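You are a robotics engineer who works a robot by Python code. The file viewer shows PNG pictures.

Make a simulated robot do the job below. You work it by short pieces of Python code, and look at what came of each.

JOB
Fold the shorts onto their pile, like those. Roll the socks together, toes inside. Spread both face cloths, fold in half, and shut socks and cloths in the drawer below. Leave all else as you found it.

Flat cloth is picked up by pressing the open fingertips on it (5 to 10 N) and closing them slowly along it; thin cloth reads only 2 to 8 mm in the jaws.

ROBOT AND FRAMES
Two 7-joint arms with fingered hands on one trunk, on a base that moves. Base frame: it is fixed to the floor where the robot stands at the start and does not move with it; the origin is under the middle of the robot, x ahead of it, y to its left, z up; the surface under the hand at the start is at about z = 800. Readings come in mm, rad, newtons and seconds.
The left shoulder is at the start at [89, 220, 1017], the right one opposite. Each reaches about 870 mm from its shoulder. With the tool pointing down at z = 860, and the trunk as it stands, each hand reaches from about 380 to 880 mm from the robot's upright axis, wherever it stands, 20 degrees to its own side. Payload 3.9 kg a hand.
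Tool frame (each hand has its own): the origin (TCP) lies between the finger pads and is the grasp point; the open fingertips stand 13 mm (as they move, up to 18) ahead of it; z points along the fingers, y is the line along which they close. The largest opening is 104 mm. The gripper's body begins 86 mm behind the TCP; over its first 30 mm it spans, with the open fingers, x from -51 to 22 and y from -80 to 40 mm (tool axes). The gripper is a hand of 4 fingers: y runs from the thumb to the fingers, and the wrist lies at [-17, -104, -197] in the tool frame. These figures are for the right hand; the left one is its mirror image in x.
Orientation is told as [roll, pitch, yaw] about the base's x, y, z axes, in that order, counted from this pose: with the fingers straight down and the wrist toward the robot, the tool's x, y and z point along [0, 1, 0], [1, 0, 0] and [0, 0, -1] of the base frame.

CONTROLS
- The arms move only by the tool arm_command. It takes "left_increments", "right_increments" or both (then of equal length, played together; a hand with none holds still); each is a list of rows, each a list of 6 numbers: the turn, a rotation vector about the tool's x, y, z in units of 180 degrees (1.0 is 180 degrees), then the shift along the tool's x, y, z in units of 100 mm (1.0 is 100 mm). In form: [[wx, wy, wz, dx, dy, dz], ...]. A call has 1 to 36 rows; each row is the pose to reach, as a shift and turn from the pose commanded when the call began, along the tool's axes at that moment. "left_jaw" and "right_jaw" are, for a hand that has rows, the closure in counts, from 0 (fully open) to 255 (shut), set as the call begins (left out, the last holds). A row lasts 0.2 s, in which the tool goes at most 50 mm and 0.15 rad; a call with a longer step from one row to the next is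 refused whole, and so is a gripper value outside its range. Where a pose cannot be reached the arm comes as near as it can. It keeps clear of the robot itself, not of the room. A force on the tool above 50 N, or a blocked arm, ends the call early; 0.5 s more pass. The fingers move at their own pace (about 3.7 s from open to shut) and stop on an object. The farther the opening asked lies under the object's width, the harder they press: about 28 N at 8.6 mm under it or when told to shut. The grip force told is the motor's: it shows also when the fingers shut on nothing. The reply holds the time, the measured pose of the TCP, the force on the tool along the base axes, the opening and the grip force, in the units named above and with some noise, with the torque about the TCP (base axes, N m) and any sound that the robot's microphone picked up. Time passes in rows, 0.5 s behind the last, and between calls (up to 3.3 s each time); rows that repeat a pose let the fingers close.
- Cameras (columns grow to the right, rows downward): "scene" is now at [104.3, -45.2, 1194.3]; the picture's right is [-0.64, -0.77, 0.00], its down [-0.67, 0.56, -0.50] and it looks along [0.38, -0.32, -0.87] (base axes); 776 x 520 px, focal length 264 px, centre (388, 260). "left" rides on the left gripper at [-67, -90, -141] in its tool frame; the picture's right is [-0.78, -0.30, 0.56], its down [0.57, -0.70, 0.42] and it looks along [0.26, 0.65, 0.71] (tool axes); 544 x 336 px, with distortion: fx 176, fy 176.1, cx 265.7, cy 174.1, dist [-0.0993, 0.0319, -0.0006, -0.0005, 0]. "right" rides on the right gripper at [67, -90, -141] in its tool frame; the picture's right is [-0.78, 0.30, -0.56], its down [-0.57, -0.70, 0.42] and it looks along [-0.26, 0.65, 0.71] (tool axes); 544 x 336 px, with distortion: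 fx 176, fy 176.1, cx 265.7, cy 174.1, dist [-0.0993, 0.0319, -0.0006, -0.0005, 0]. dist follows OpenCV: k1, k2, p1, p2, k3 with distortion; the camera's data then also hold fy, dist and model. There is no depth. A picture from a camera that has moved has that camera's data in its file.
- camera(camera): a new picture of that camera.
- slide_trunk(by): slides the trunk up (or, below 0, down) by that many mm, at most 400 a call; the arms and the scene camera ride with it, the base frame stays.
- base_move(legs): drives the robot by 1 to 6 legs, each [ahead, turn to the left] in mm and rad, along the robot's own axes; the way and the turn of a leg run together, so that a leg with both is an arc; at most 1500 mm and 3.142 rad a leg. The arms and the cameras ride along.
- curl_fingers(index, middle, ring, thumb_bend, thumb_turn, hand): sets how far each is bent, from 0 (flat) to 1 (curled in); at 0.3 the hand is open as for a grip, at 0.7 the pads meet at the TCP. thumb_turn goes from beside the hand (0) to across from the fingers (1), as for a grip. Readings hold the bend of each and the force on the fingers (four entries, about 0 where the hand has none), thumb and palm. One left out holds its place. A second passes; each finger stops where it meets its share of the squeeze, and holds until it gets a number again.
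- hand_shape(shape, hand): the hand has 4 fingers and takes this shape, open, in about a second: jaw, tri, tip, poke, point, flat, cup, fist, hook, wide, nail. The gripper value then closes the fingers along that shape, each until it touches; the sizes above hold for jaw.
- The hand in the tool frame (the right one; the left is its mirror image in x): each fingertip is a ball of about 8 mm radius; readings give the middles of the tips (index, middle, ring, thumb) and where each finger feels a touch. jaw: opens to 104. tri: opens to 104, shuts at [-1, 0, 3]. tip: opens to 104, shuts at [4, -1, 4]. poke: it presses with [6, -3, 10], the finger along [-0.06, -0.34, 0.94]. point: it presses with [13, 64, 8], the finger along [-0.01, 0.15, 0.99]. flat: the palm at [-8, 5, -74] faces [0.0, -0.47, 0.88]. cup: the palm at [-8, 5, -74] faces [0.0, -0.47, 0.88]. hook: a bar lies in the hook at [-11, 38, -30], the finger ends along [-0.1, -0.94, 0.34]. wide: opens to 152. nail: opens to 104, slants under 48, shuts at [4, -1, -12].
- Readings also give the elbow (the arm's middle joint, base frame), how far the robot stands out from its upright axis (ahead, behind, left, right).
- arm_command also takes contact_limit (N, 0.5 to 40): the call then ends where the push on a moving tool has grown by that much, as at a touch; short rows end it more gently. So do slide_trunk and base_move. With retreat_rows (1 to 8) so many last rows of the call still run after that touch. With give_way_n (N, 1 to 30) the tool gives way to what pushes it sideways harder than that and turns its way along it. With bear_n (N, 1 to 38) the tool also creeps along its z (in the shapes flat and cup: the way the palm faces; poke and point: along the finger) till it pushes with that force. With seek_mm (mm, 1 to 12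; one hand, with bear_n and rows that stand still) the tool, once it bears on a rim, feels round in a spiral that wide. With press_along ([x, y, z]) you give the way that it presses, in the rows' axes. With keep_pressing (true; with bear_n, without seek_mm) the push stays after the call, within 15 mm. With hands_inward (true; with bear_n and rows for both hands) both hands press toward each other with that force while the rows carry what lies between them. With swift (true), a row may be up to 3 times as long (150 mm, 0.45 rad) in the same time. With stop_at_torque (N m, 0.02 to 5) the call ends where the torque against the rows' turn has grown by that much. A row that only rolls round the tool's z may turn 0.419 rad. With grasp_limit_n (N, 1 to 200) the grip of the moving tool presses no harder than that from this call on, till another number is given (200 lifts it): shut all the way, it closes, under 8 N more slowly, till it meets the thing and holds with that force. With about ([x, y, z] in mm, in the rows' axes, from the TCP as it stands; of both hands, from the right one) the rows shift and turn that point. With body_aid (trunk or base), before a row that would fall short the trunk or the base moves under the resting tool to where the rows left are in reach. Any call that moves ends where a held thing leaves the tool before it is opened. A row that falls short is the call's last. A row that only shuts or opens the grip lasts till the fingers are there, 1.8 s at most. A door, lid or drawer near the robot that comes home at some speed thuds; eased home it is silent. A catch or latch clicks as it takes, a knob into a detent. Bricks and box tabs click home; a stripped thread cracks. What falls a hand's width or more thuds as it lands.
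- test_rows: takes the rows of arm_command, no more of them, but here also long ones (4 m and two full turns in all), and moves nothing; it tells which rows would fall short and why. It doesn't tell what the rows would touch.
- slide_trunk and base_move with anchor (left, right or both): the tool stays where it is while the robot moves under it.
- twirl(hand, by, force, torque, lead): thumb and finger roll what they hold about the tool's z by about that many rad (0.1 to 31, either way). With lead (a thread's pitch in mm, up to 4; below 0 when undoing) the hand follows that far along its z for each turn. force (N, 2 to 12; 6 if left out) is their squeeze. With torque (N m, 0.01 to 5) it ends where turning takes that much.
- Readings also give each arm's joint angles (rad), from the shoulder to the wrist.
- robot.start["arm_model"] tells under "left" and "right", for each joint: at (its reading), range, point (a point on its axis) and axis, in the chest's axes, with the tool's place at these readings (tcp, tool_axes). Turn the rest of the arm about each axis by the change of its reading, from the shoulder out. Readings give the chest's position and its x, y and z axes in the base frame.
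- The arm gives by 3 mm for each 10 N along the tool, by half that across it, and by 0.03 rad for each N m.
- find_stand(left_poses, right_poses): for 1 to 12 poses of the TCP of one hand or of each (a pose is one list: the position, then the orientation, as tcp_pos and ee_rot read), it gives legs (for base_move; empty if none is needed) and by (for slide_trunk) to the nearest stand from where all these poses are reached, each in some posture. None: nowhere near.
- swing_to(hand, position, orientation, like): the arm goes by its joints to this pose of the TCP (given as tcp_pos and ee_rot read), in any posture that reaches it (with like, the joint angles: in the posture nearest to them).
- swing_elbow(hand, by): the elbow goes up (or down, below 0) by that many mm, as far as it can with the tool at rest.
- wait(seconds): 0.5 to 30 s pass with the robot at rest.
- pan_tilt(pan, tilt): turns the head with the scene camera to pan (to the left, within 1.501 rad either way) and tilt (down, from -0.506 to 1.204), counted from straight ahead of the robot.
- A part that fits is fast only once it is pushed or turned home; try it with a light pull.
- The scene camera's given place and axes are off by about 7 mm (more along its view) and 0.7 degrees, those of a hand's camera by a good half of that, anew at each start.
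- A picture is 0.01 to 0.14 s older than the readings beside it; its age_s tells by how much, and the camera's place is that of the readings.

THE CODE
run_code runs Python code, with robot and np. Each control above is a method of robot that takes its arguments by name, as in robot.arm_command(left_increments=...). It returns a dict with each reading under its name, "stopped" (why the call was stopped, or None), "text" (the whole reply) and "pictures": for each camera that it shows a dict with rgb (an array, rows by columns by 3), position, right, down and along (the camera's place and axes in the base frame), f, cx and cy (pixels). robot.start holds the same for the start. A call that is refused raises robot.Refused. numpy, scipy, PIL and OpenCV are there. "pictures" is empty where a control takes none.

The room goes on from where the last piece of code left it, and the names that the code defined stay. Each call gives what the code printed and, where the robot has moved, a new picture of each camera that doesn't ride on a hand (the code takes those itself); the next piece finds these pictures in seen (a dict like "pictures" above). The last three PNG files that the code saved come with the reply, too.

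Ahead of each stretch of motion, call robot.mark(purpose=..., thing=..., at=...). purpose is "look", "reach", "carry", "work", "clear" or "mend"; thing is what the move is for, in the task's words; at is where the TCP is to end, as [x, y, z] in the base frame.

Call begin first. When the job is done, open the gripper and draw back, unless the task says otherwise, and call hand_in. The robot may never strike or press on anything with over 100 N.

Request:
begin()

```text
The code runs in /workdir/runs/start0.
time: 0.0
left_tcp_pos: [518.3, -11.3, 835.0]
left_ee_rot: [0.0, 0.005, -0.005]
left_contact_force: [0.0, 0.0, 0.0]
left_torque: [0.0, 0.0, 0.0]
left_opening: 103.8
left_grasp_force: 0.0
left_shape: jaw
left_bend: [0.3, 0.3, 0.3, 0.3, 0.98]
left_finger forces: [0.0, 0.0, 0.0, 0.0, 0.0, 0.1]
left_fingertips: [[-11.8, 59.4, 3.2], [10.7, 60.4, 3.3], [35.2, 60.7, 0.7], [-0.2, -59.5, 1.2]]
left_joint angles: [1.143, 0.724, -1.084, 2.157, 0.735, -1.705, 1.492]
left_elbow: [344.2, 340.0, 948.9]
right_tcp_pos: [368.3, -481.8, 883.9]
right_ee_rot: [0.007, -0.006, 0.0]
right_contact_force: [0.0, 0.0, 0.0]
right_torque: [0.0, 0.0, 0.0]
right_opening: 103.8
right_grasp_force: 0.1
right_shape: jaw
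right_bend: [0.3, 0.3, 0.3, 0.3, 0.98]
right_finger forces: [0.0, 0.0, 0.1, 0.0, 0.0, 0.0]
right_fingertips: [[12.4, 59.0, 2.7], [-10.8, 59.7, 3.3], [-35.2, 58.8, -0.1], [0.3, -60.4, 1.1]]
right_joint angles: [-0.588, 1.012, 0.972, 2.36, 1.372, -1.468, 0.19]
right_elbow: [-40.1, -473.0, 901.0]
trunk travel left (down, up): [-459.0, 481.0]
robot x, y, heading: [1.5, 2.2, 0.001]
stands out: [600.0, 240.0, 410.0, 540.0]
chest position: [-0.0, -0.1, 1005.8]
chest axes: [[1.0, 0.0, -0.0001], [0.0, 1.0, 0.0001], [0.0001, -0.0001, 1.0]]
head pan, tilt: [-0.695, 1.051]
at 0 s; pictures: scene
```

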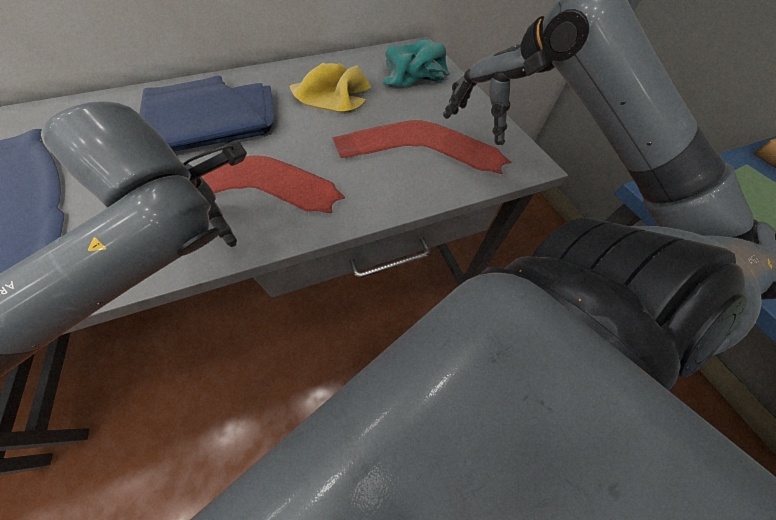

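```python
import numpy as np, cv2
from PIL import Image
s=robot.start
for k,v in s.items():
    if k not in ('pictures','text'): print(k, v)
p=s['pictures']['scene']
print({k:v for k,v in p.items() if k!='rgb'})
Image.fromarray(p['rgb']).resize((1552,1040),Image.LANCZOS).save('s0.png')
print([m for m in dir(robot) if not m.startswith('_')])
```

```text
stopped None
time 0.0
left_tcp_pos [518.3, -11.3, 835.0]
left_ee_rot [0.0, 0.005, -0.005]
left_contact_force [0.0, 0.0, 0.0]
left_torque [0.0, 0.0, 0.0]
left_opening 103.8
left_grasp_force 0.0
left_shape jaw
left_bend [0.3, 0.3, 0.3, 0.3, 0.98]
left_finger forces [0.0, 0.0, 0.0, 0.0, 0.0, 0.1]
left_fingertips [[-11.8, 59.4, 3.2], [10.7, 60.4, 3.3], [35.2, 60.7, 0.7], [-0.2, -59.5, 1.2]]
left_joint angles [1.143, 0.724, -1.084, 2.157, 0.735, -1.705, 1.492]
left_elbow [344.2, 340.0, 948.9]
right_tcp_pos [368.3, -481.8, 883.9]
right_ee_rot [0.007, -0.006, 0.0]
right_contact_force [0.0, 0.0, 0.0]
right_torque [0.0, 0.0, 0.0]
right_opening 103.8
right_grasp_force 0.1
right_shape jaw
right_bend [0.3, 0.3, 0.3, 0.3, 0.98]
right_finger forces [0.0, 0.0, 0.1, 0.0, 0.0, 0.0]
right_fingertips [[12.4, 59.0, 2.7], [-10.8, 59.7, 3.3], [-35.2, 58.8, -0.1], [0.3, -60.4, 1.1]]
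right_joint angles [-0.588, 1.012, 0.972, 2.36, 1.372, -1.468, 0.19]
right_elbow [-40.1, -473.0, 901.0]
trunk travel left (down, up) [-459.0, 481.0]
robot x, y, heading [1.5, 2.2, 0.001]
stands out [600.0, 240.0, 410.0, 540.0]
chest position [-0.0, -0.1, 1005.8]
chest axes [[1.0, 0.0, -0.0001], [0.0, 1.0, 0.0001], [0.0001, -0.0001, 1.0]]
head pan, tilt [-0.695, 1.051]
arm_model {'left': {'at': [1.14354, 0.72361, -1.08367, 2.15793, 0.73513, -1.70431, 1.49295], 'range': [[-1.15192, 2.96706], [-0.40143, 2.56563], [-2.56563, 2.56563], [0.03491, 2.51327], [-2.86234, 2.86234], [-2.00713, 2.00713], [-3.00197, 3.00197]], 'point': [[69.9, 153.7, 0.1], [88.6, 219.6, 11.5], [160.6, 263.4, -9.2], [344.1, 340.1, -56.9], [370.9, 230.8, -45.7], [414.8, 6.5, 26.6], [447.7, 6.2, -17.5]], 'axis': [[0.0, -0.9554, -0.2954], [0.4143, -0.2688, 0.8695], [-0.8297, -0.5043, 0.2394], [-0.1909, -0.1466, -0.9706], [0.0228, 0.9879, -0.1537], [-0.7998, -0.0742, -0.5957], [-0.5976, 0.0037, 0.8018]], 'slides': [False, False, False, False, False, False, False], 'tcp': [518.1, -11.0, -170.5], 'tool_axes': [[0.0051, 1.0, -0.0008], [1.0, -0.0051, -0.0053], [-0.0053, -0.0008, -1.0]]}, 'right': {'at': [-0.58905, 1.01299, 0.97267, 2.36038, 1.37218, -1.46765, 0.18972], 'range': [[-1.15192, 2.96706], [-0.40143, 2.56563], [-2.56563, 2.56563], [0.03491, 2.51327], [-2.86234, 2.86234], [-2.00713, 2.00713], [-3.00197, 3.00197]], 'point': [[69.9, -153.4, 0.1], [58.5, -221.9, 3.4], [22.0, -292.2, -31.9], [-40.1, -472.9, -105.0], [58.9, -481.7, -51.1], [262.6, -499.7, 74.0], [296.0, -499.4, 30.2]], 'axis': [[0.0, -0.9553, 0.2956], [-0.8315, 0.1642, 0.5306], [-0.4202, -0.8108, -0.4075], [-0.4826, -0.1807, 0.857], [0.8395, 0.1836, 0.5114], [0.1496, -0.9829, 0.1072], [0.6061, 0.0055, -0.7954]], 'slides': [False, False, False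, False, False, False, False], 'tcp': [368.1, -481.5, -121.9], 'tool_axes': [[0.0004, 1.0, 0.0072], [1.0, -0.0004, 0.0053], [0.0053, 0.0072, -1.0]]}}
{'position': array([ 104.3,  -45.2, 1194.3]), 'right': array([-0.6397, -0.7687,  0.    ]), 'down': array([-0.667 ,  0.555 , -0.4971]), 'along': array([ 0.3821, -0.3179, -0.8677]), 'f': 264.5, 'cx': 388.0, 'cy': 260.0, 'age_s': 0.031}
['Refused', 'start']
at 0 s; pictures: s0.png
```

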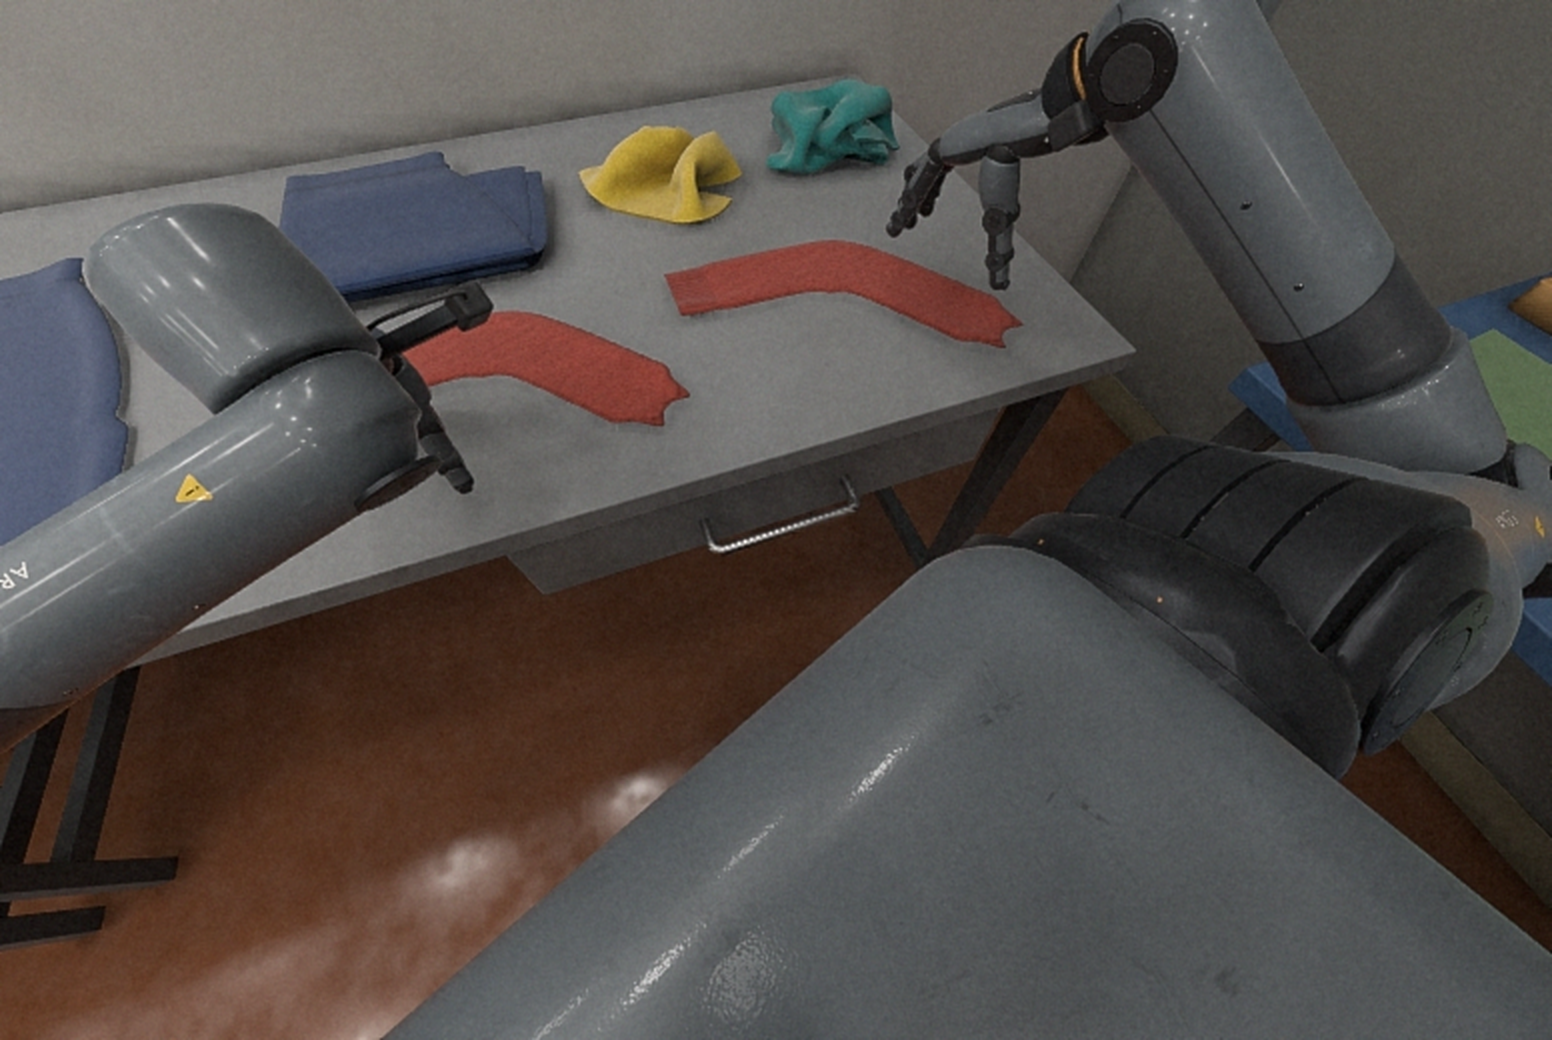

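```python
from scipy.spatial.transform import Rotation as Rot
def cam(name):
    r=robot.camera(camera=name)
    return r['pictures'][name]
def proj(p,X):
    X=np.asarray(X,float); d=X-np.asarray(p['position'])
    r=np.asarray(p['right']);dn=np.asarray(p['down']);al=np.asarray(p['along'])
    z=d@al; x=(d@r)/z; y=(d@dn)/z
    if p.get('dist') is not None:
        k1,k2,p1,p2,k3=p['dist']; r2=x*x+y*y; g=1+k1*r2+k2*r2**2+k3*r2**3
        x,y=x*g+2*p1*x*y+p2*(r2+2*x*x), y*g+p1*(r2+2*y*y)+2*p2*x*y
    fy=p.get('fy',p['f'])
    u=p['f']*x+p['cx']; v=fy*y+p['cy']
    u=np.where(z>1,u,-1e4)
    return np.stack([u,v],-1)
def ray(p,u,v):
    fy=p.get('fy',p['f'])
    if p.get('dist') is not None:
        K=np.array([[p['f'],0,p['cx']],[0,fy,p['cy']],[0,0,1.]])
        x,y=cv2.undistortPointsIter(np.array([[[u,v]]],float),K,np.array(p['dist'],float),None,None,(3,100,1e-9))[0,0]
    else: x=(u-p['cx'])/p['f']; y=(v-p['cy'])/fy
    d=x*np.asarray(p['right'])+y*np.asarray(p['down'])+np.asarray(p['along'])
    return d/np.linalg.norm(d)
def onz(p,u,v,z=800):
    d=ray(p,u,v); o=np.asarray(p['position'])
    return o+d*(z-o[2])/d[2]
def tri(obs):
    A=np.zeros((3,3));b=np.zeros(3)
    for p,u,v in obs:
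        d=ray(p,u,v);M=np.eye(3)-np.outer(d,d);A+=M;b+=M@np.asarray(p['position'])
    X=np.linalg.solve(A,b)
    return X,[float(np.linalg.norm(np.cross(X-p['position'],ray(p,u,v)))) for p,u,v in obs]
def top(p,x0,x1,y0,y1,z=800,sc=1.2,fn=None,grid=50,pts=None,gain=1.0):
    H=int((x1-x0)*sc);W=int((y1-y0)*sc)
    xs=x1-np.arange(H)/sc; ys=y1-np.arange(W)/sc
    Xg,Yg=np.meshgrid(xs,ys,indexing='ij')
    uv=proj(p,np.stack([Xg,Yg,np.full_like(Xg,z)],-1)).astype(np.float32)
    im=cv2.remap(p['rgb'],uv[...,0],uv[...,1],cv2.INTER_CUBIC)
    im=np.clip(im.astype(float)*gain,0,255).astype(np.uint8)
    if grid:
        ov=im.copy()
        for x in range(int(np.ceil(x0/grid))*grid,int(x1)+1,grid):
            r=int(round((x1-x)*sc)); cv2.line(ov,(0,r),(W,r),(255,255,255),1)
        for y in range(int(np.ceil(y0/grid))*grid,int(y1)+1,grid):
            c=int(round((y1-y)*sc)); cv2.line(ov,(c,0),(c,H),(255,255,255),1)
        im=cv2.addWeighted(im,0.8,ov,0.2,0)
        for x in range(int(np.ceil(x0/grid))*grid,int(x1)+1,grid):
            cv2.putText(im,str(x),(2,int((x1-x)*sc)-2),0,0.4,(255,255,0),1)
        for y in range(int(np.ceil(y0/grid))*grid,int(y1)+1,grid):
            cv2.putText(im,str(y),(int((y1-y)*sc)+2,12),0,0.4,(255,255,0),1)
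    if pts is not None:
        for q in pts: cv2.circle(im,(int((y1-q[1])*sc),int((x1-q[0])*sc)),4,(0,255,0),-1)
    if fn: Image.fromarray(im).save(fn)
    return im
def big(p,fn,k=2,box=None,gain=1.0):
    im=p['rgb']
    if box: im=im[box[1]:box[3],box[0]:box[2]]
    im=np.clip(im.astype(float)*gain,0,255).astype(np.uint8)
    Image.fromarray(im).resize((int(im.shape[1]*k),int(im.shape[0]*k)),Image.LANCZOS).save(fn)
S0=p
L0=cam('left');R0=cam('right')
print({k:v for k,v in L0.items() if k!='rgb'})
big(L0,'l.png');big(R0,'r.png')
top(S0,200,900,-750,500,fn='t.png');
```

```text
{'position': array([428.9, -78.8, 976.5]), 'right': array([-0.3033, -0.7752, -0.5541]), 'down': array([-0.701 ,  0.5754, -0.4213]), 'along': array([ 0.6454,  0.2607, -0.7179]), 'f': 176.0, 'cx': 265.7, 'cy': 174.1, 'fy': 176.1, 'dist': array([-0.0993,  0.0319, -0.0006, -0.0005,  0.    ]), 'model': 'radial', 'age_s': 0.019}
at 0 s; pictures: l.png, r.png, t.png
```

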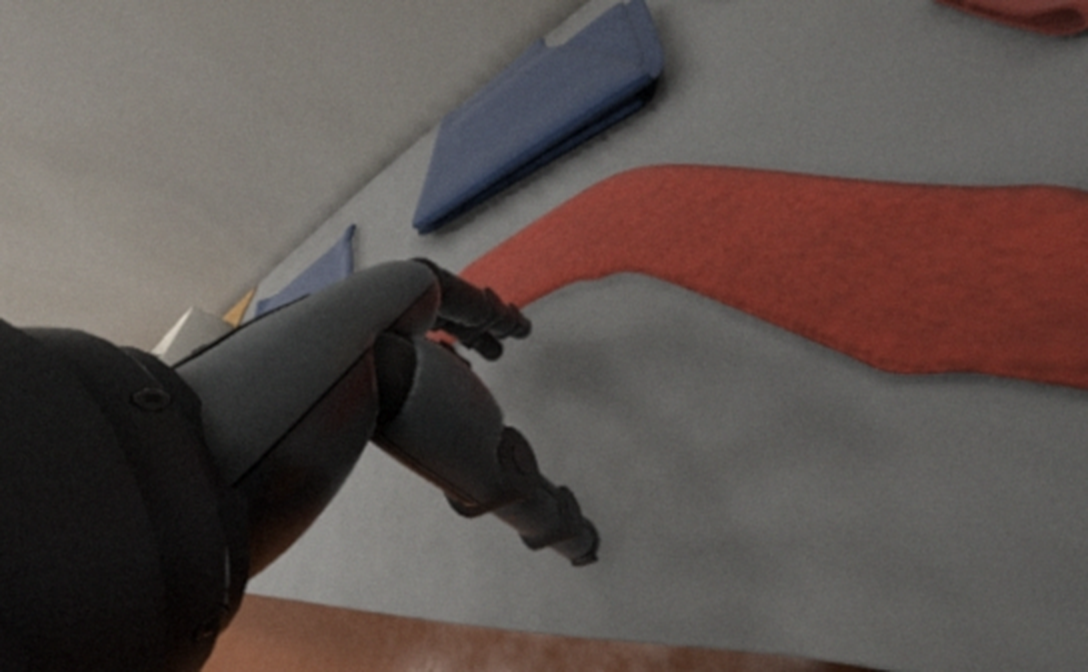

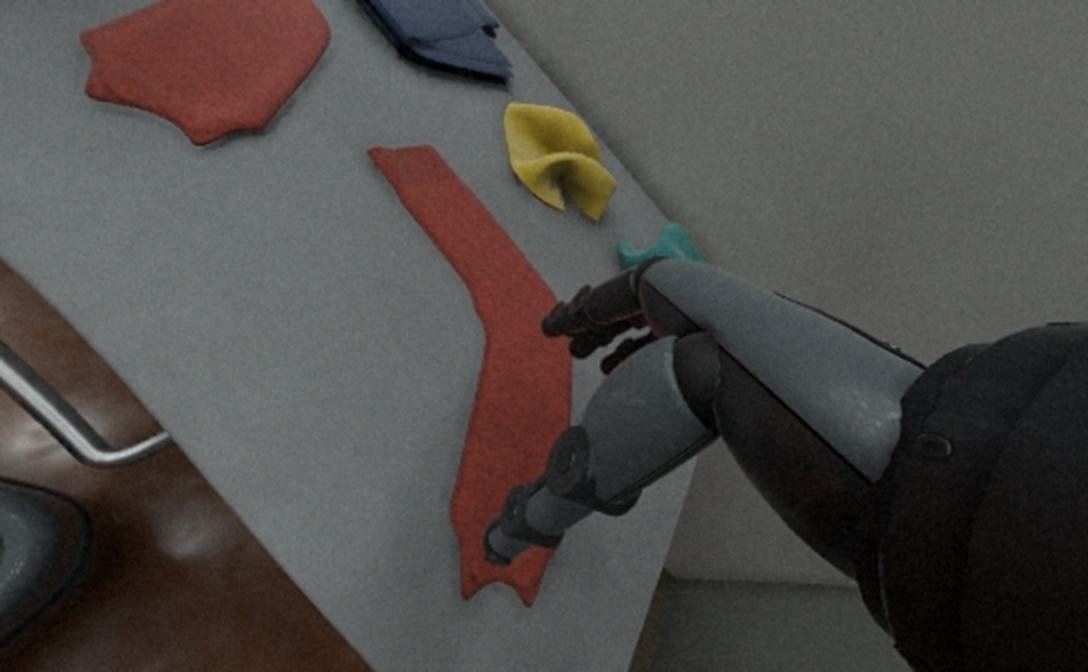

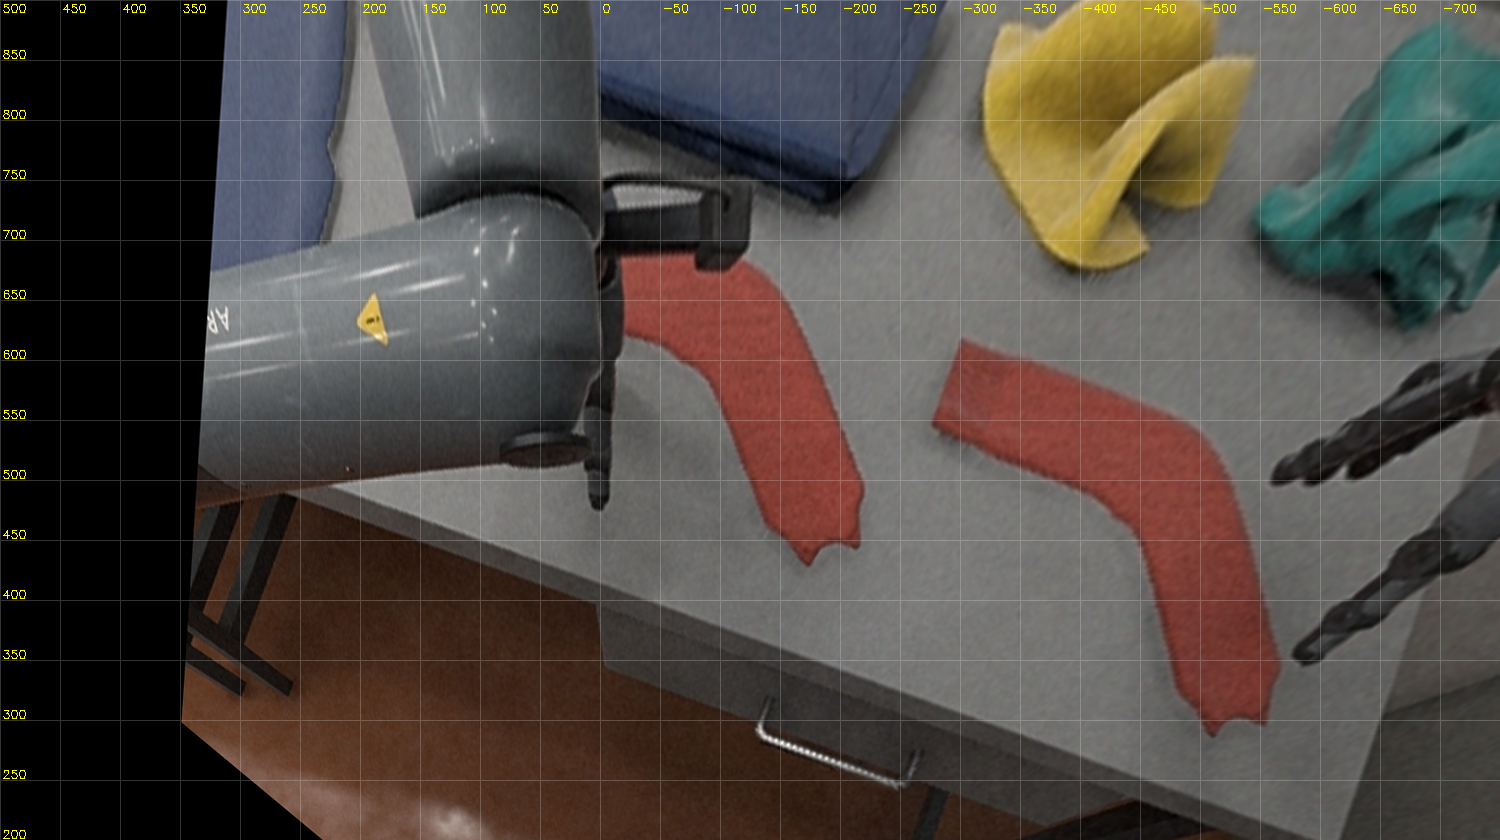

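```python
robot.mark(purpose="look",thing="shorts",at=[518,-11,835])
r=robot.pan_tilt(pan=0.35,tilt=0.75)
print(r['text'])
S1=cam('scene'); big(S1,'s.png')
top(S1,300,1400,-400,1000,sc=1,fn='t.png');
```

```text
time: 1.7
left_tcp_pos: [518.3, -11.3, 835.0]
left_ee_rot: [0.0, 0.005, -0.005]
left_contact_force: [0.0, 0.1, 0.0]
left_torque: [-0.01, 0.0, -0.01]
left_opening: 103.8
left_grasp_force: 0.1
left_shape: jaw
left_bend: [0.3, 0.3, 0.3, 0.3, 0.98]
left_finger forces: [0.1, 0.0, 0.1, 0.0, 0.0, 0.0]
left_fingertips: [[-11.8, 59.4, 3.2], [10.7, 60.4, 3.3], [35.2, 60.7, 0.7], [-0.2, -59.5, 1.2]]
left_joint angles: [1.143, 0.724, -1.084, 2.157, 0.735, -1.705, 1.492]
left_elbow: [344.2, 340.0, 948.9]
right_tcp_pos: [368.3, -481.8, 883.9]
right_ee_rot: [0.007, -0.006, 0.0]
right_contact_force: [0.0, -0.2, 0.3]
right_torque: [0.02, 0.03, 0.02]
right_opening: 103.8
right_grasp_force: 0.0
right_shape: jaw
right_bend: [0.3, 0.3, 0.3, 0.3, 0.98]
right_finger forces: [0.1, 0.0, 0.0, 0.1, 0.1, 0.0]
right_fingertips: [[12.4, 59.0, 2.7], [-10.8, 59.7, 3.3], [-35.2, 58.8, -0.1], [0.3, -60.4, 1.1]]
right_joint angles: [-0.588, 1.012, 0.972, 2.36, 1.372, -1.468, 0.19]
right_elbow: [-40.1, -473.0, 901.0]
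trunk travel left (down, up): [-459.0, 481.0]
robot x, y, heading: [1.5, 2.2, 0.001]
stands out: [600.0, 240.0, 410.0, 540.0]
chest position: [-0.0, -0.1, 1005.8]
chest axes: [[1.0, 0.0, -0.0001], [0.0, 1.0, 0.0001], [0.0001, -0.0001, 1.0]]
head pan, tilt: [0.349, 0.749]
at 2 s; pictures: scene, s.png, t.png
```

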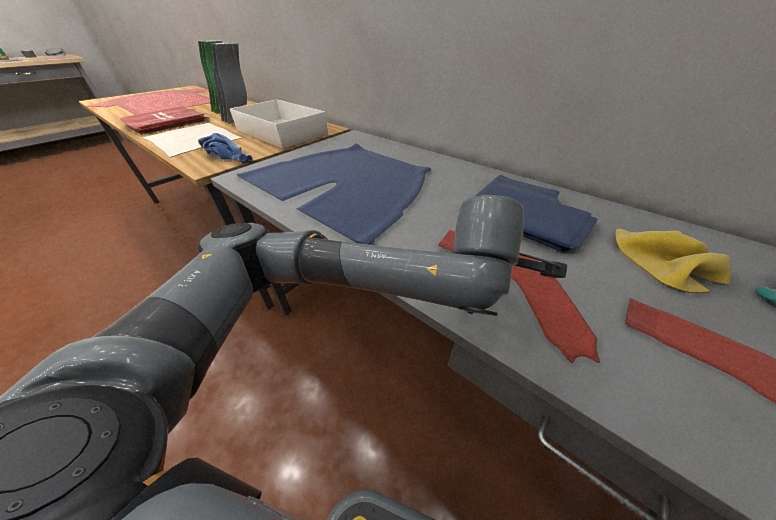

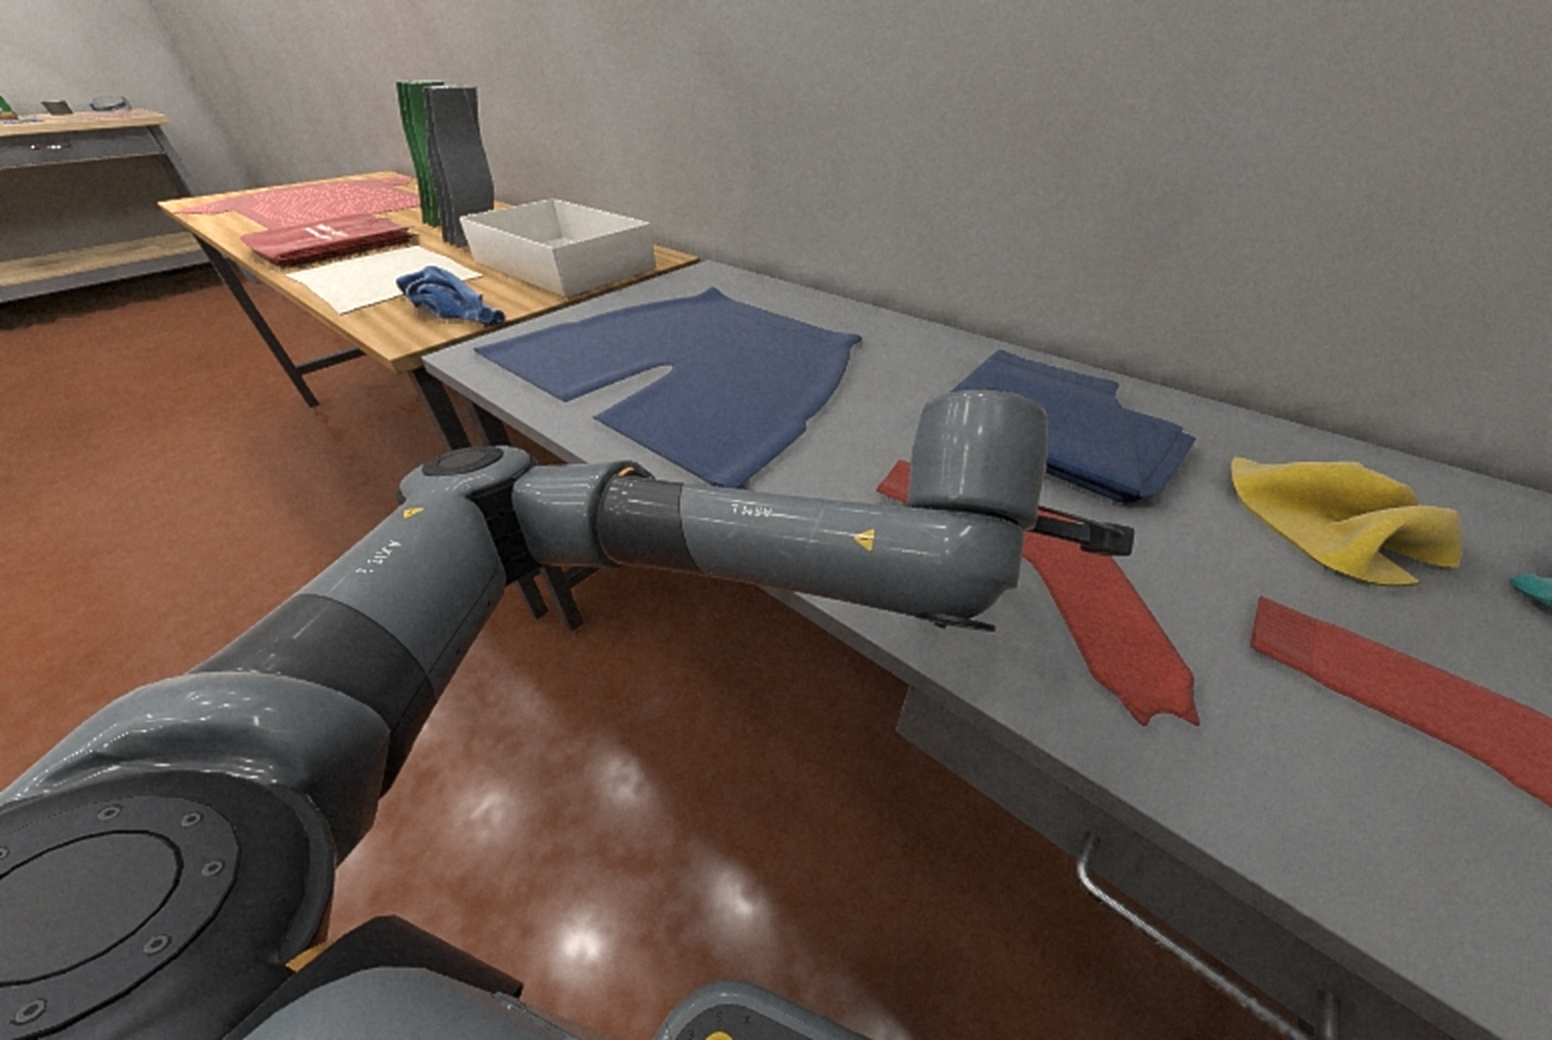

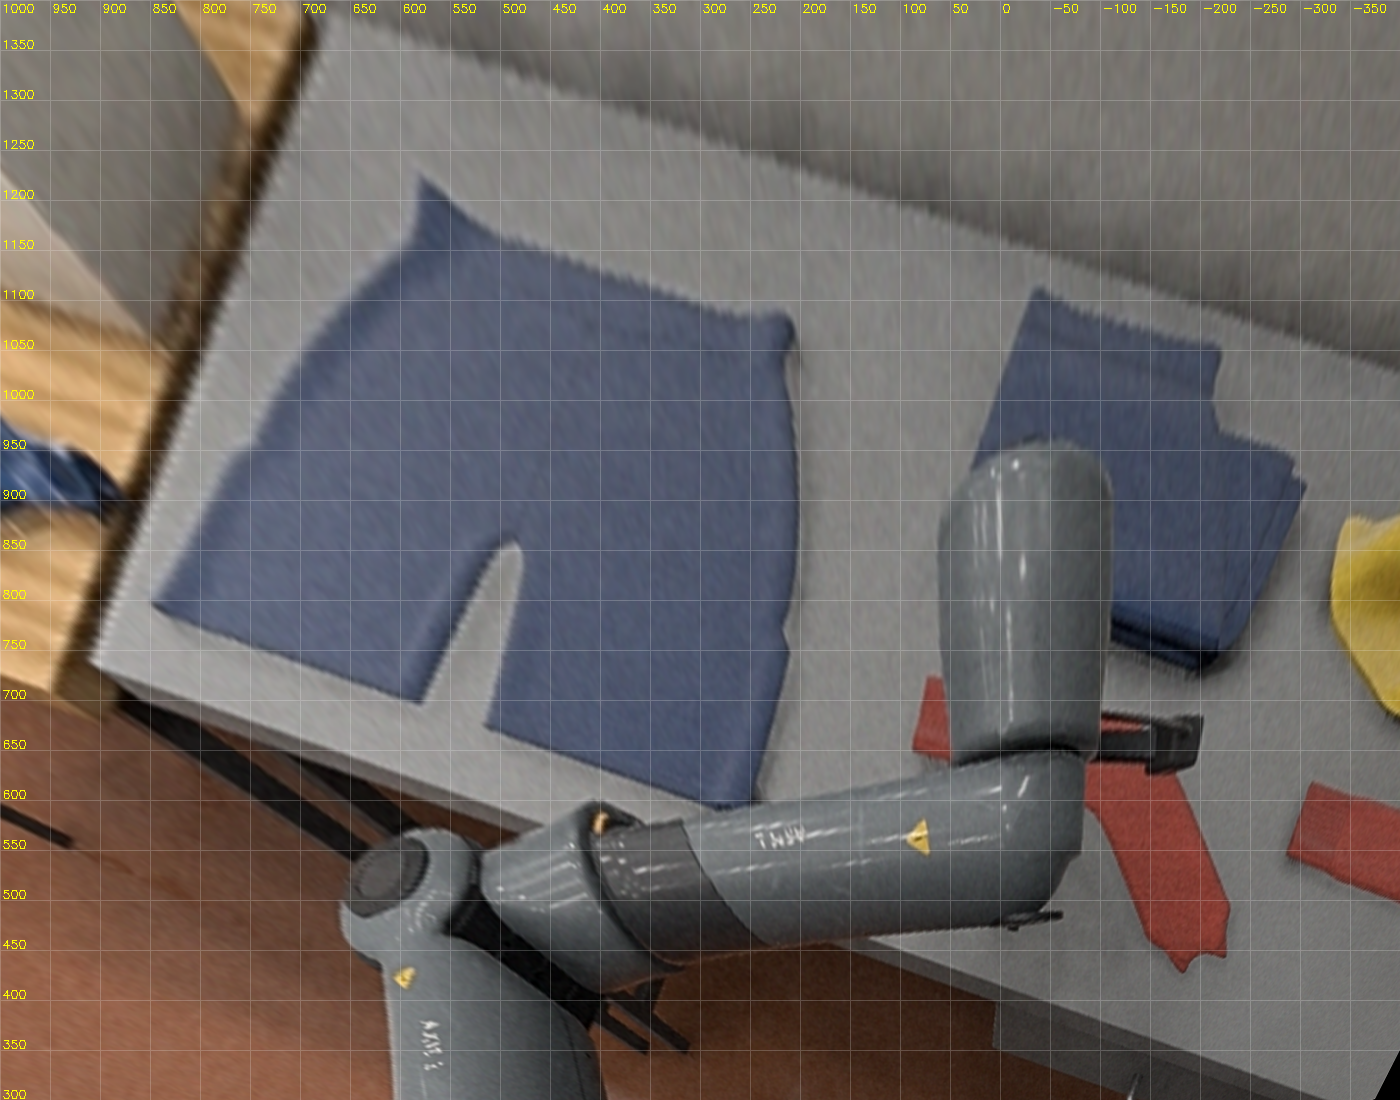

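```python
a=onz(S1,422/2,358/2); b=onz(S0,1135/2,350/2)
print(a,b,np.degrees(np.arctan2(*(a-b)[:2])), np.linalg.norm(a-b))
TH=-np.arctan2(*(a-b)[:2])
def RT(): return Rot.from_euler('z',TH).as_matrix()
def W(u,v,z): return RT()@np.array([u,v,z],float)
def T(X): return np.asarray(X,float)@RT()
def tcam(p):
    q=dict(p)
    for k in ('position','right','down','along'): q[k]=T(p[k])
    return q
print(T(a),T(b))
top(tcam(S1),300,1150,-300,1200,sc=1,fn='t1.png');
top(tcam(S0),300,1150,-600,600,sc=1.2,fn='t0.png',z=800);
big(S0,'z.png',k=8,box=(130,65,290,160),gain=1.7)
```

```text
[732.98299052 901.01592443 800.        ] [ 194.70699444 -612.14269314  800.        ] 19.582001250948807 1606.047960024329
[ 388.60874642 1094.56703892  800.        ] [ 388.60874642 -511.48092111  800.        ]
at 2 s; pictures: t1.png, t0.png, z.png
```

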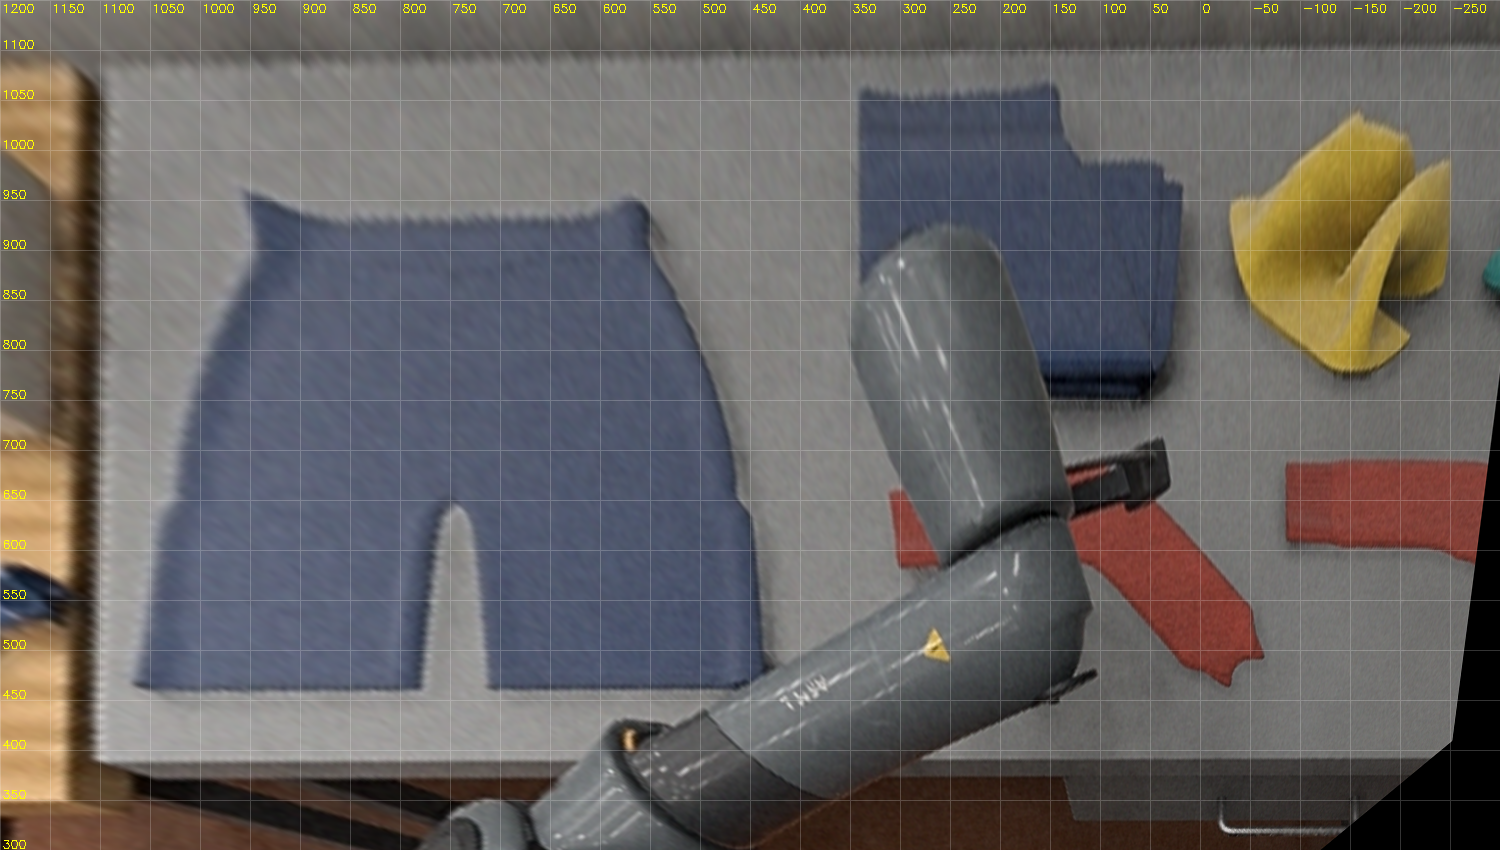

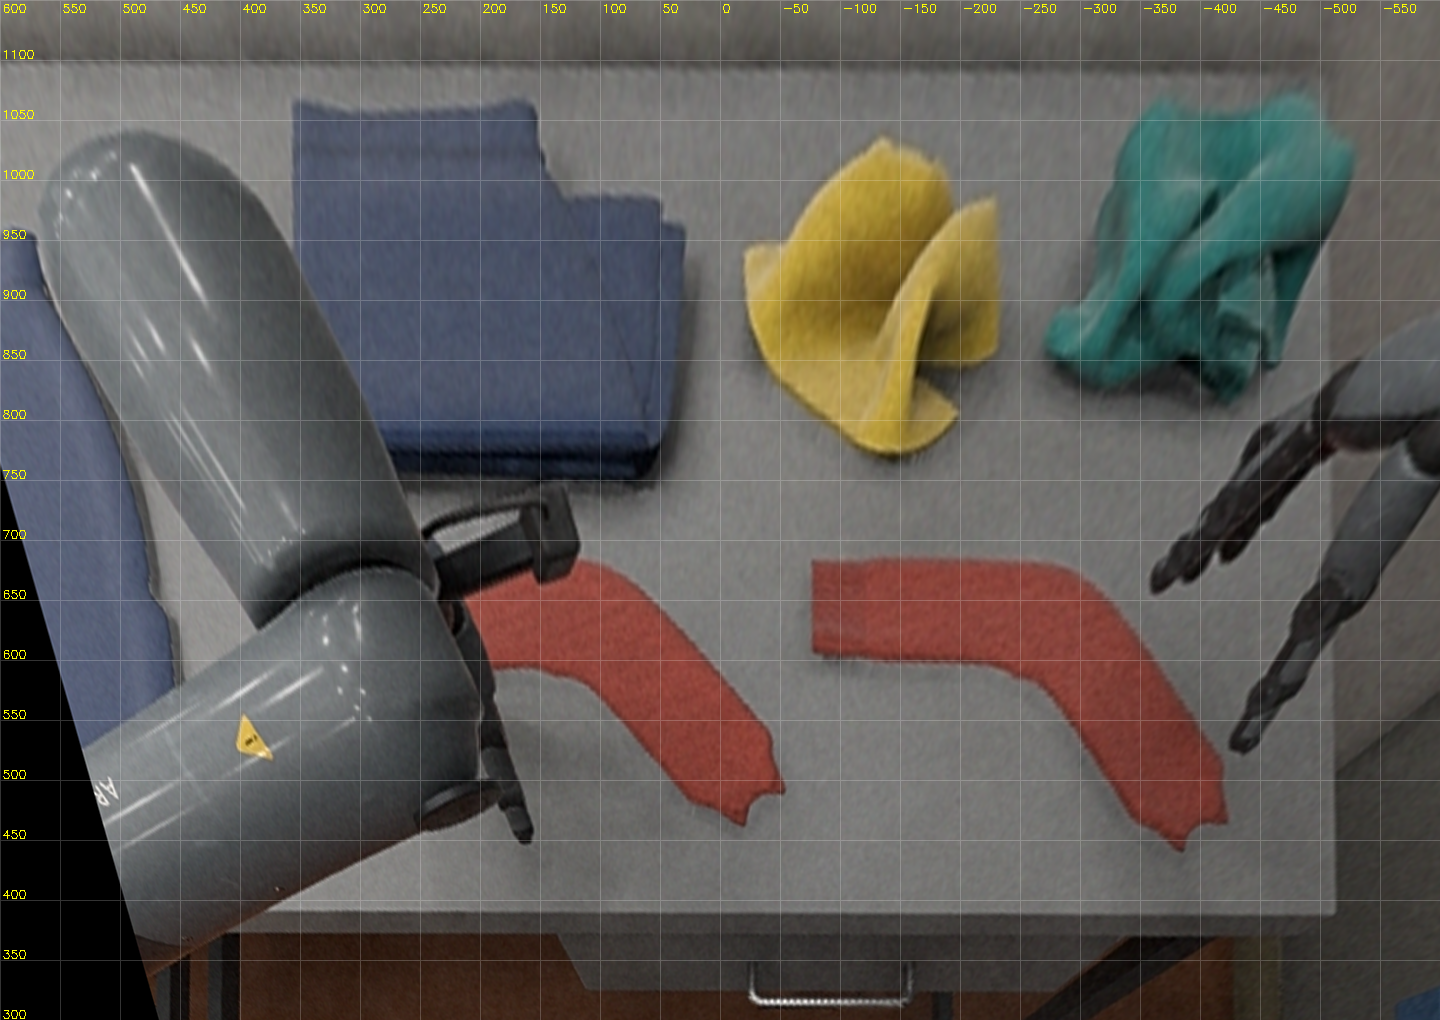

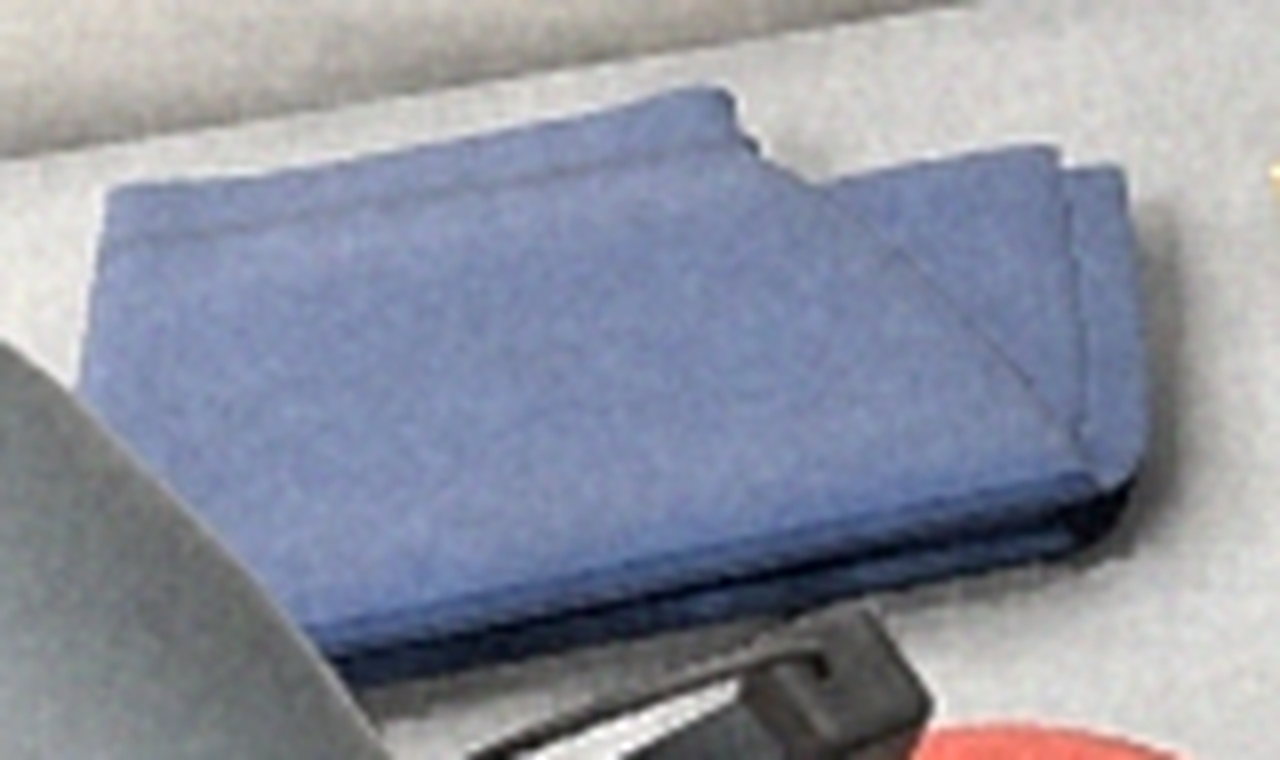

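```python
from scipy.optimize import least_squares
AM=robot.start['arm_model']
R0m=np.array([[0,1,0],[1,0,0],[0,0,-1.]]).T
def rpy2R(r): return Rot.from_euler('xyz',r).as_matrix()@R0m
def R2rpy(R): return Rot.from_matrix(R@R0m.T).as_euler('xyz')
def rod(a,t):
    K=np.array([[0,-a[2],a[1]],[a[2],0,-a[0]],[-a[1],a[0],0]]); return np.eye(3)+np.sin(t)*K+(1-np.cos(t))*K@K
_M={h:dict(at=np.array(AM[h]['at']),pt=np.array(AM[h]['point']),ax=np.array(AM[h]['axis'])/np.linalg.norm(AM[h]['axis'],axis=1)[:,None],tcp=np.array(AM[h]['tcp']),R=Rot.from_matrix(np.array(AM[h]['tool_axes']).T).as_matrix(),rg=np.array(AM[h]['range'])) for h in ('left','right')}
def fk(h,q):
    m=_M[h];R=np.eye(3);t=np.zeros(3);pts=[];axs=[]
    for i in range(7):
        pts.append(R@m['pt'][i]+t);axs.append(R@m['ax'][i])
        Ri=rod(m['ax'][i],q[i]-m['at'][i]); ti=m['pt'][i]-Ri@m['pt'][i]
        t=R@ti+t;R=R@Ri
    return R@m['tcp']+t,R@m['R'],np.array(pts),np.array(axs)
def ik(h,P,R,q0,it=60,marg=0.05):
    m=_M[h];q=np.array(q0,float);lo=m['rg'][:,0]+marg;hi=m['rg'][:,1]-marg
    for k in range(it):
        p,Rc,pts,axs=fk(h,q)
        e=np.r_[P-p,200*Rot.from_matrix(R@Rc.T).as_rotvec()]
        if np.linalg.norm(e)<0.3: break
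        J=np.vstack([np.cross(axs,p-pts).T,200*axs.T])
        for _ in range(3):
            dq=J.T@np.linalg.solve(J@J.T+100*np.eye(6),e)
            bl=((q<=lo)&(dq<0))|((q>=hi)&(dq>0))
            if not bl.any(): break
            J[:,bl]=0
        dq*=min(1,0.3/np.abs(dq).max())
        q=np.clip(q+dq,lo,hi)
    return q,float(np.linalg.norm(e))
for h in ('left','right'):
    p_,R_,pts,_=fk(h,s[h+'_joint angles']);print(p_,R2rpy(R_))
# base corners seen in S1
for uv in [(370,491),(335,510),(195,460),(260,492)]:
    print([np.round(onz(S1,*uv,z=z)) for z in (200,300,400,700)])
big(S1,'z.png',k=4,box=(100,400,480,520),gain=1.8)
```

```text
[ 518.39316173  -10.3728878  -170.94889222] [ 0.00091331  0.00593998 -0.00410125]
[ 368.1466797  -481.52014612 -122.05946161] [ 0.00845592 -0.00553832 -0.00104469]
[array([215., 116., 200.]), array([207., 108., 300.]), array([199.,  99., 400.]), array([175.,  74., 700.])]
[array([144., 193., 200.]), array([143., 177., 300.]), array([142., 161., 400.]), array([139., 113., 700.])]
[array([ 96., 657., 200.]), array([ 99., 596., 300.]), array([103., 534., 400.]), array([114., 350., 700.])]
[array([103., 416., 200.]), array([106., 378., 300.]), array([109., 340., 400.]), array([118., 227., 700.])]
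at 2 s; pictures: z.png
```

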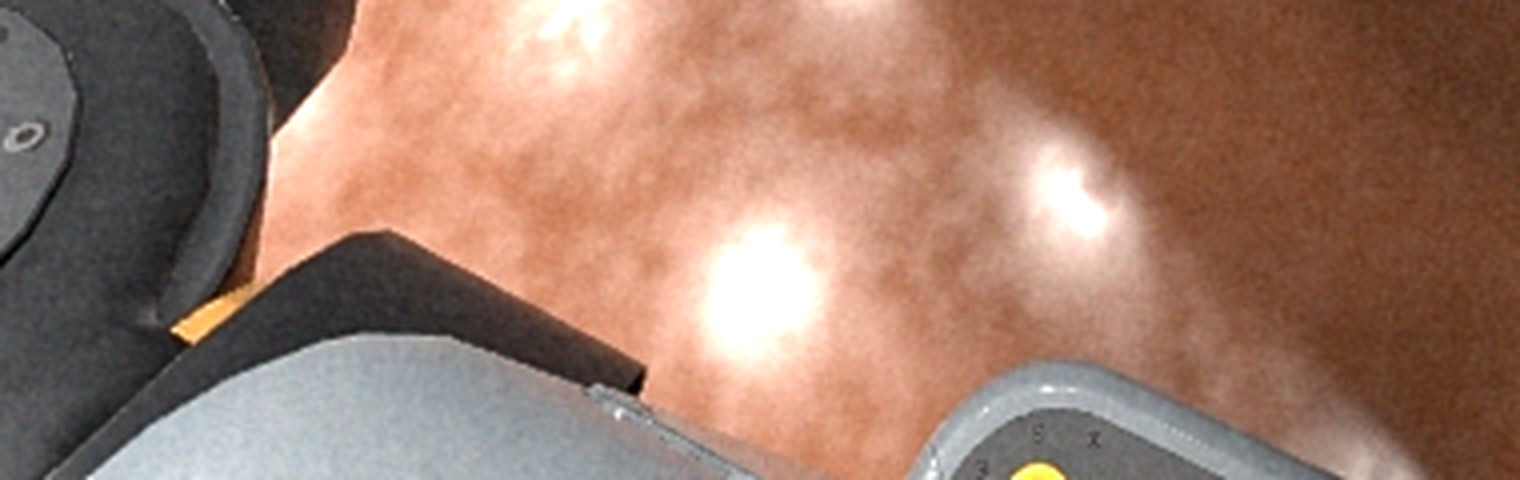

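```python
ST=dict(robot.start)
def Rz(d): return Rot.from_euler('z',d,degrees=True).as_matrix()
def Rx(d): return Rot.from_euler('x',d,degrees=True).as_matrix()
def Ry(d): return Rot.from_euler('y',d,degrees=True).as_matrix()
def ori(yaw,pitch=0,roll=0):
    # table frame; pitch>0: fingers tip toward tool +y (forward); roll about tool y line
    return Rz(yaw)@Ry(-pitch)@Rx(roll)@R0m
def meas(h,st=None):
    st=st or ST
    return np.array(st[h+'_tcp_pos'],float),rpy2R(st[h+'_ee_rot'])
def rows_from(P0,R0,poses):
    return [list(map(float,np.r_[Rot.from_matrix(R0.T@R).as_rotvec()/np.pi,R0.T@(P-P0)/100])) for P,R in poses]
def virt(stand,pose,dz=0):
    # pose in table frame, stand=(u,v,heading deg) -> pose in the base frame as if the robot were where it is now
    P,R=pose; A=Rz(-stand[2]); x,y,hd=ST['robot x, y, heading']; B=Rz(np.degrees(hd))
    return B@A@(np.asarray(P,float)-[stand[0],stand[1],dz])+[x,y,0],B@A@R
def vtest(stand,Lp=None,Rp=None,dz=0):
    kw={}
    for h,ps in (('left',Lp),('right',Rp)):
        if ps is not None: kw[h+'_increments']=rows_from(*meas(h),[virt(stand,q,dz) for q in ps])
    try: return robot.test_rows(**kw)
    except robot.Refused as e: return {'text':'REF '+str(e)}
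def foldpath(a,b,h,ya,yb,n=7,pa=0,pb=0):
    out=[]
    for t in np.linspace(0,1,n):
        s_=(1-np.cos(np.pi*t))/2
        P=np.array(a,float)*(1-s_)+np.array(b,float)*s_; P[2]+=h*np.sin(np.pi*t)
        out.append((P,ori(ya+(yb-ya)*s_,pa+(pb-pa)*s_)))
    return out
Lp=foldpath([500,1040,812],[500,465,820],160,-60,-60)
Rp=foldpath([895,925,812],[895,575,820],110,50,50)
r=vtest((140,640,25),Lp,Rp); print(r)
for uv in [(190,519),(330,400),(465,283)]:
    print([np.round(onz(S0,*uv,z=z)) for z in (1100,1050,1000,900)])
```

```text
{'stopped': None, 'text': 'every row is in reach\nleft fingertips at the last pose, as now bent (base frame): [[247.0, -368.0, 818.0], [270.0, -367.0, 817.0], [294.0, -365.0, 821.0], [249.0, -248.0, 820.0]]\nright fingertips at the last pose, as now bent (base frame): [[707.0, -339.0, 817.0], [718.0, -360.0, 816.0], [727.0, -382.0, 820.0], [604.0, -400.0, 819.0]]', 'every row is in reach': '', 'left fingertips at the last pose, as now bent (base frame)': [[247.0, -368.0, 818.0], [270.0, -367.0, 817.0], [294.0, -365.0, 821.0], [249.0, -248.0, 820.0]], 'right fingertips at the last pose, as now bent (base frame)': [[707.0, -339.0, 817.0], [718.0, -360.0, 816.0], [727.0, -382.0, 820.0], [604.0, -400.0, 819.0]], 'pictures': {}}
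[array([ 119.,   11., 1100.]), array([ 126.,   40., 1050.]), array([ 134.,   70., 1000.]), array([149., 129., 900.])]
[array([ 118.,  -33., 1100.]), array([ 126.,  -27., 1050.]), array([ 133.,  -20., 1000.]), array([148.,  -8., 900.])]
[array([ 119.,  -96., 1100.]), array([ 126., -123., 1050.]), array([ 134., -150., 1000.]), array([ 149., -205.,  900.])]
at 2 s; pictures: scene
```

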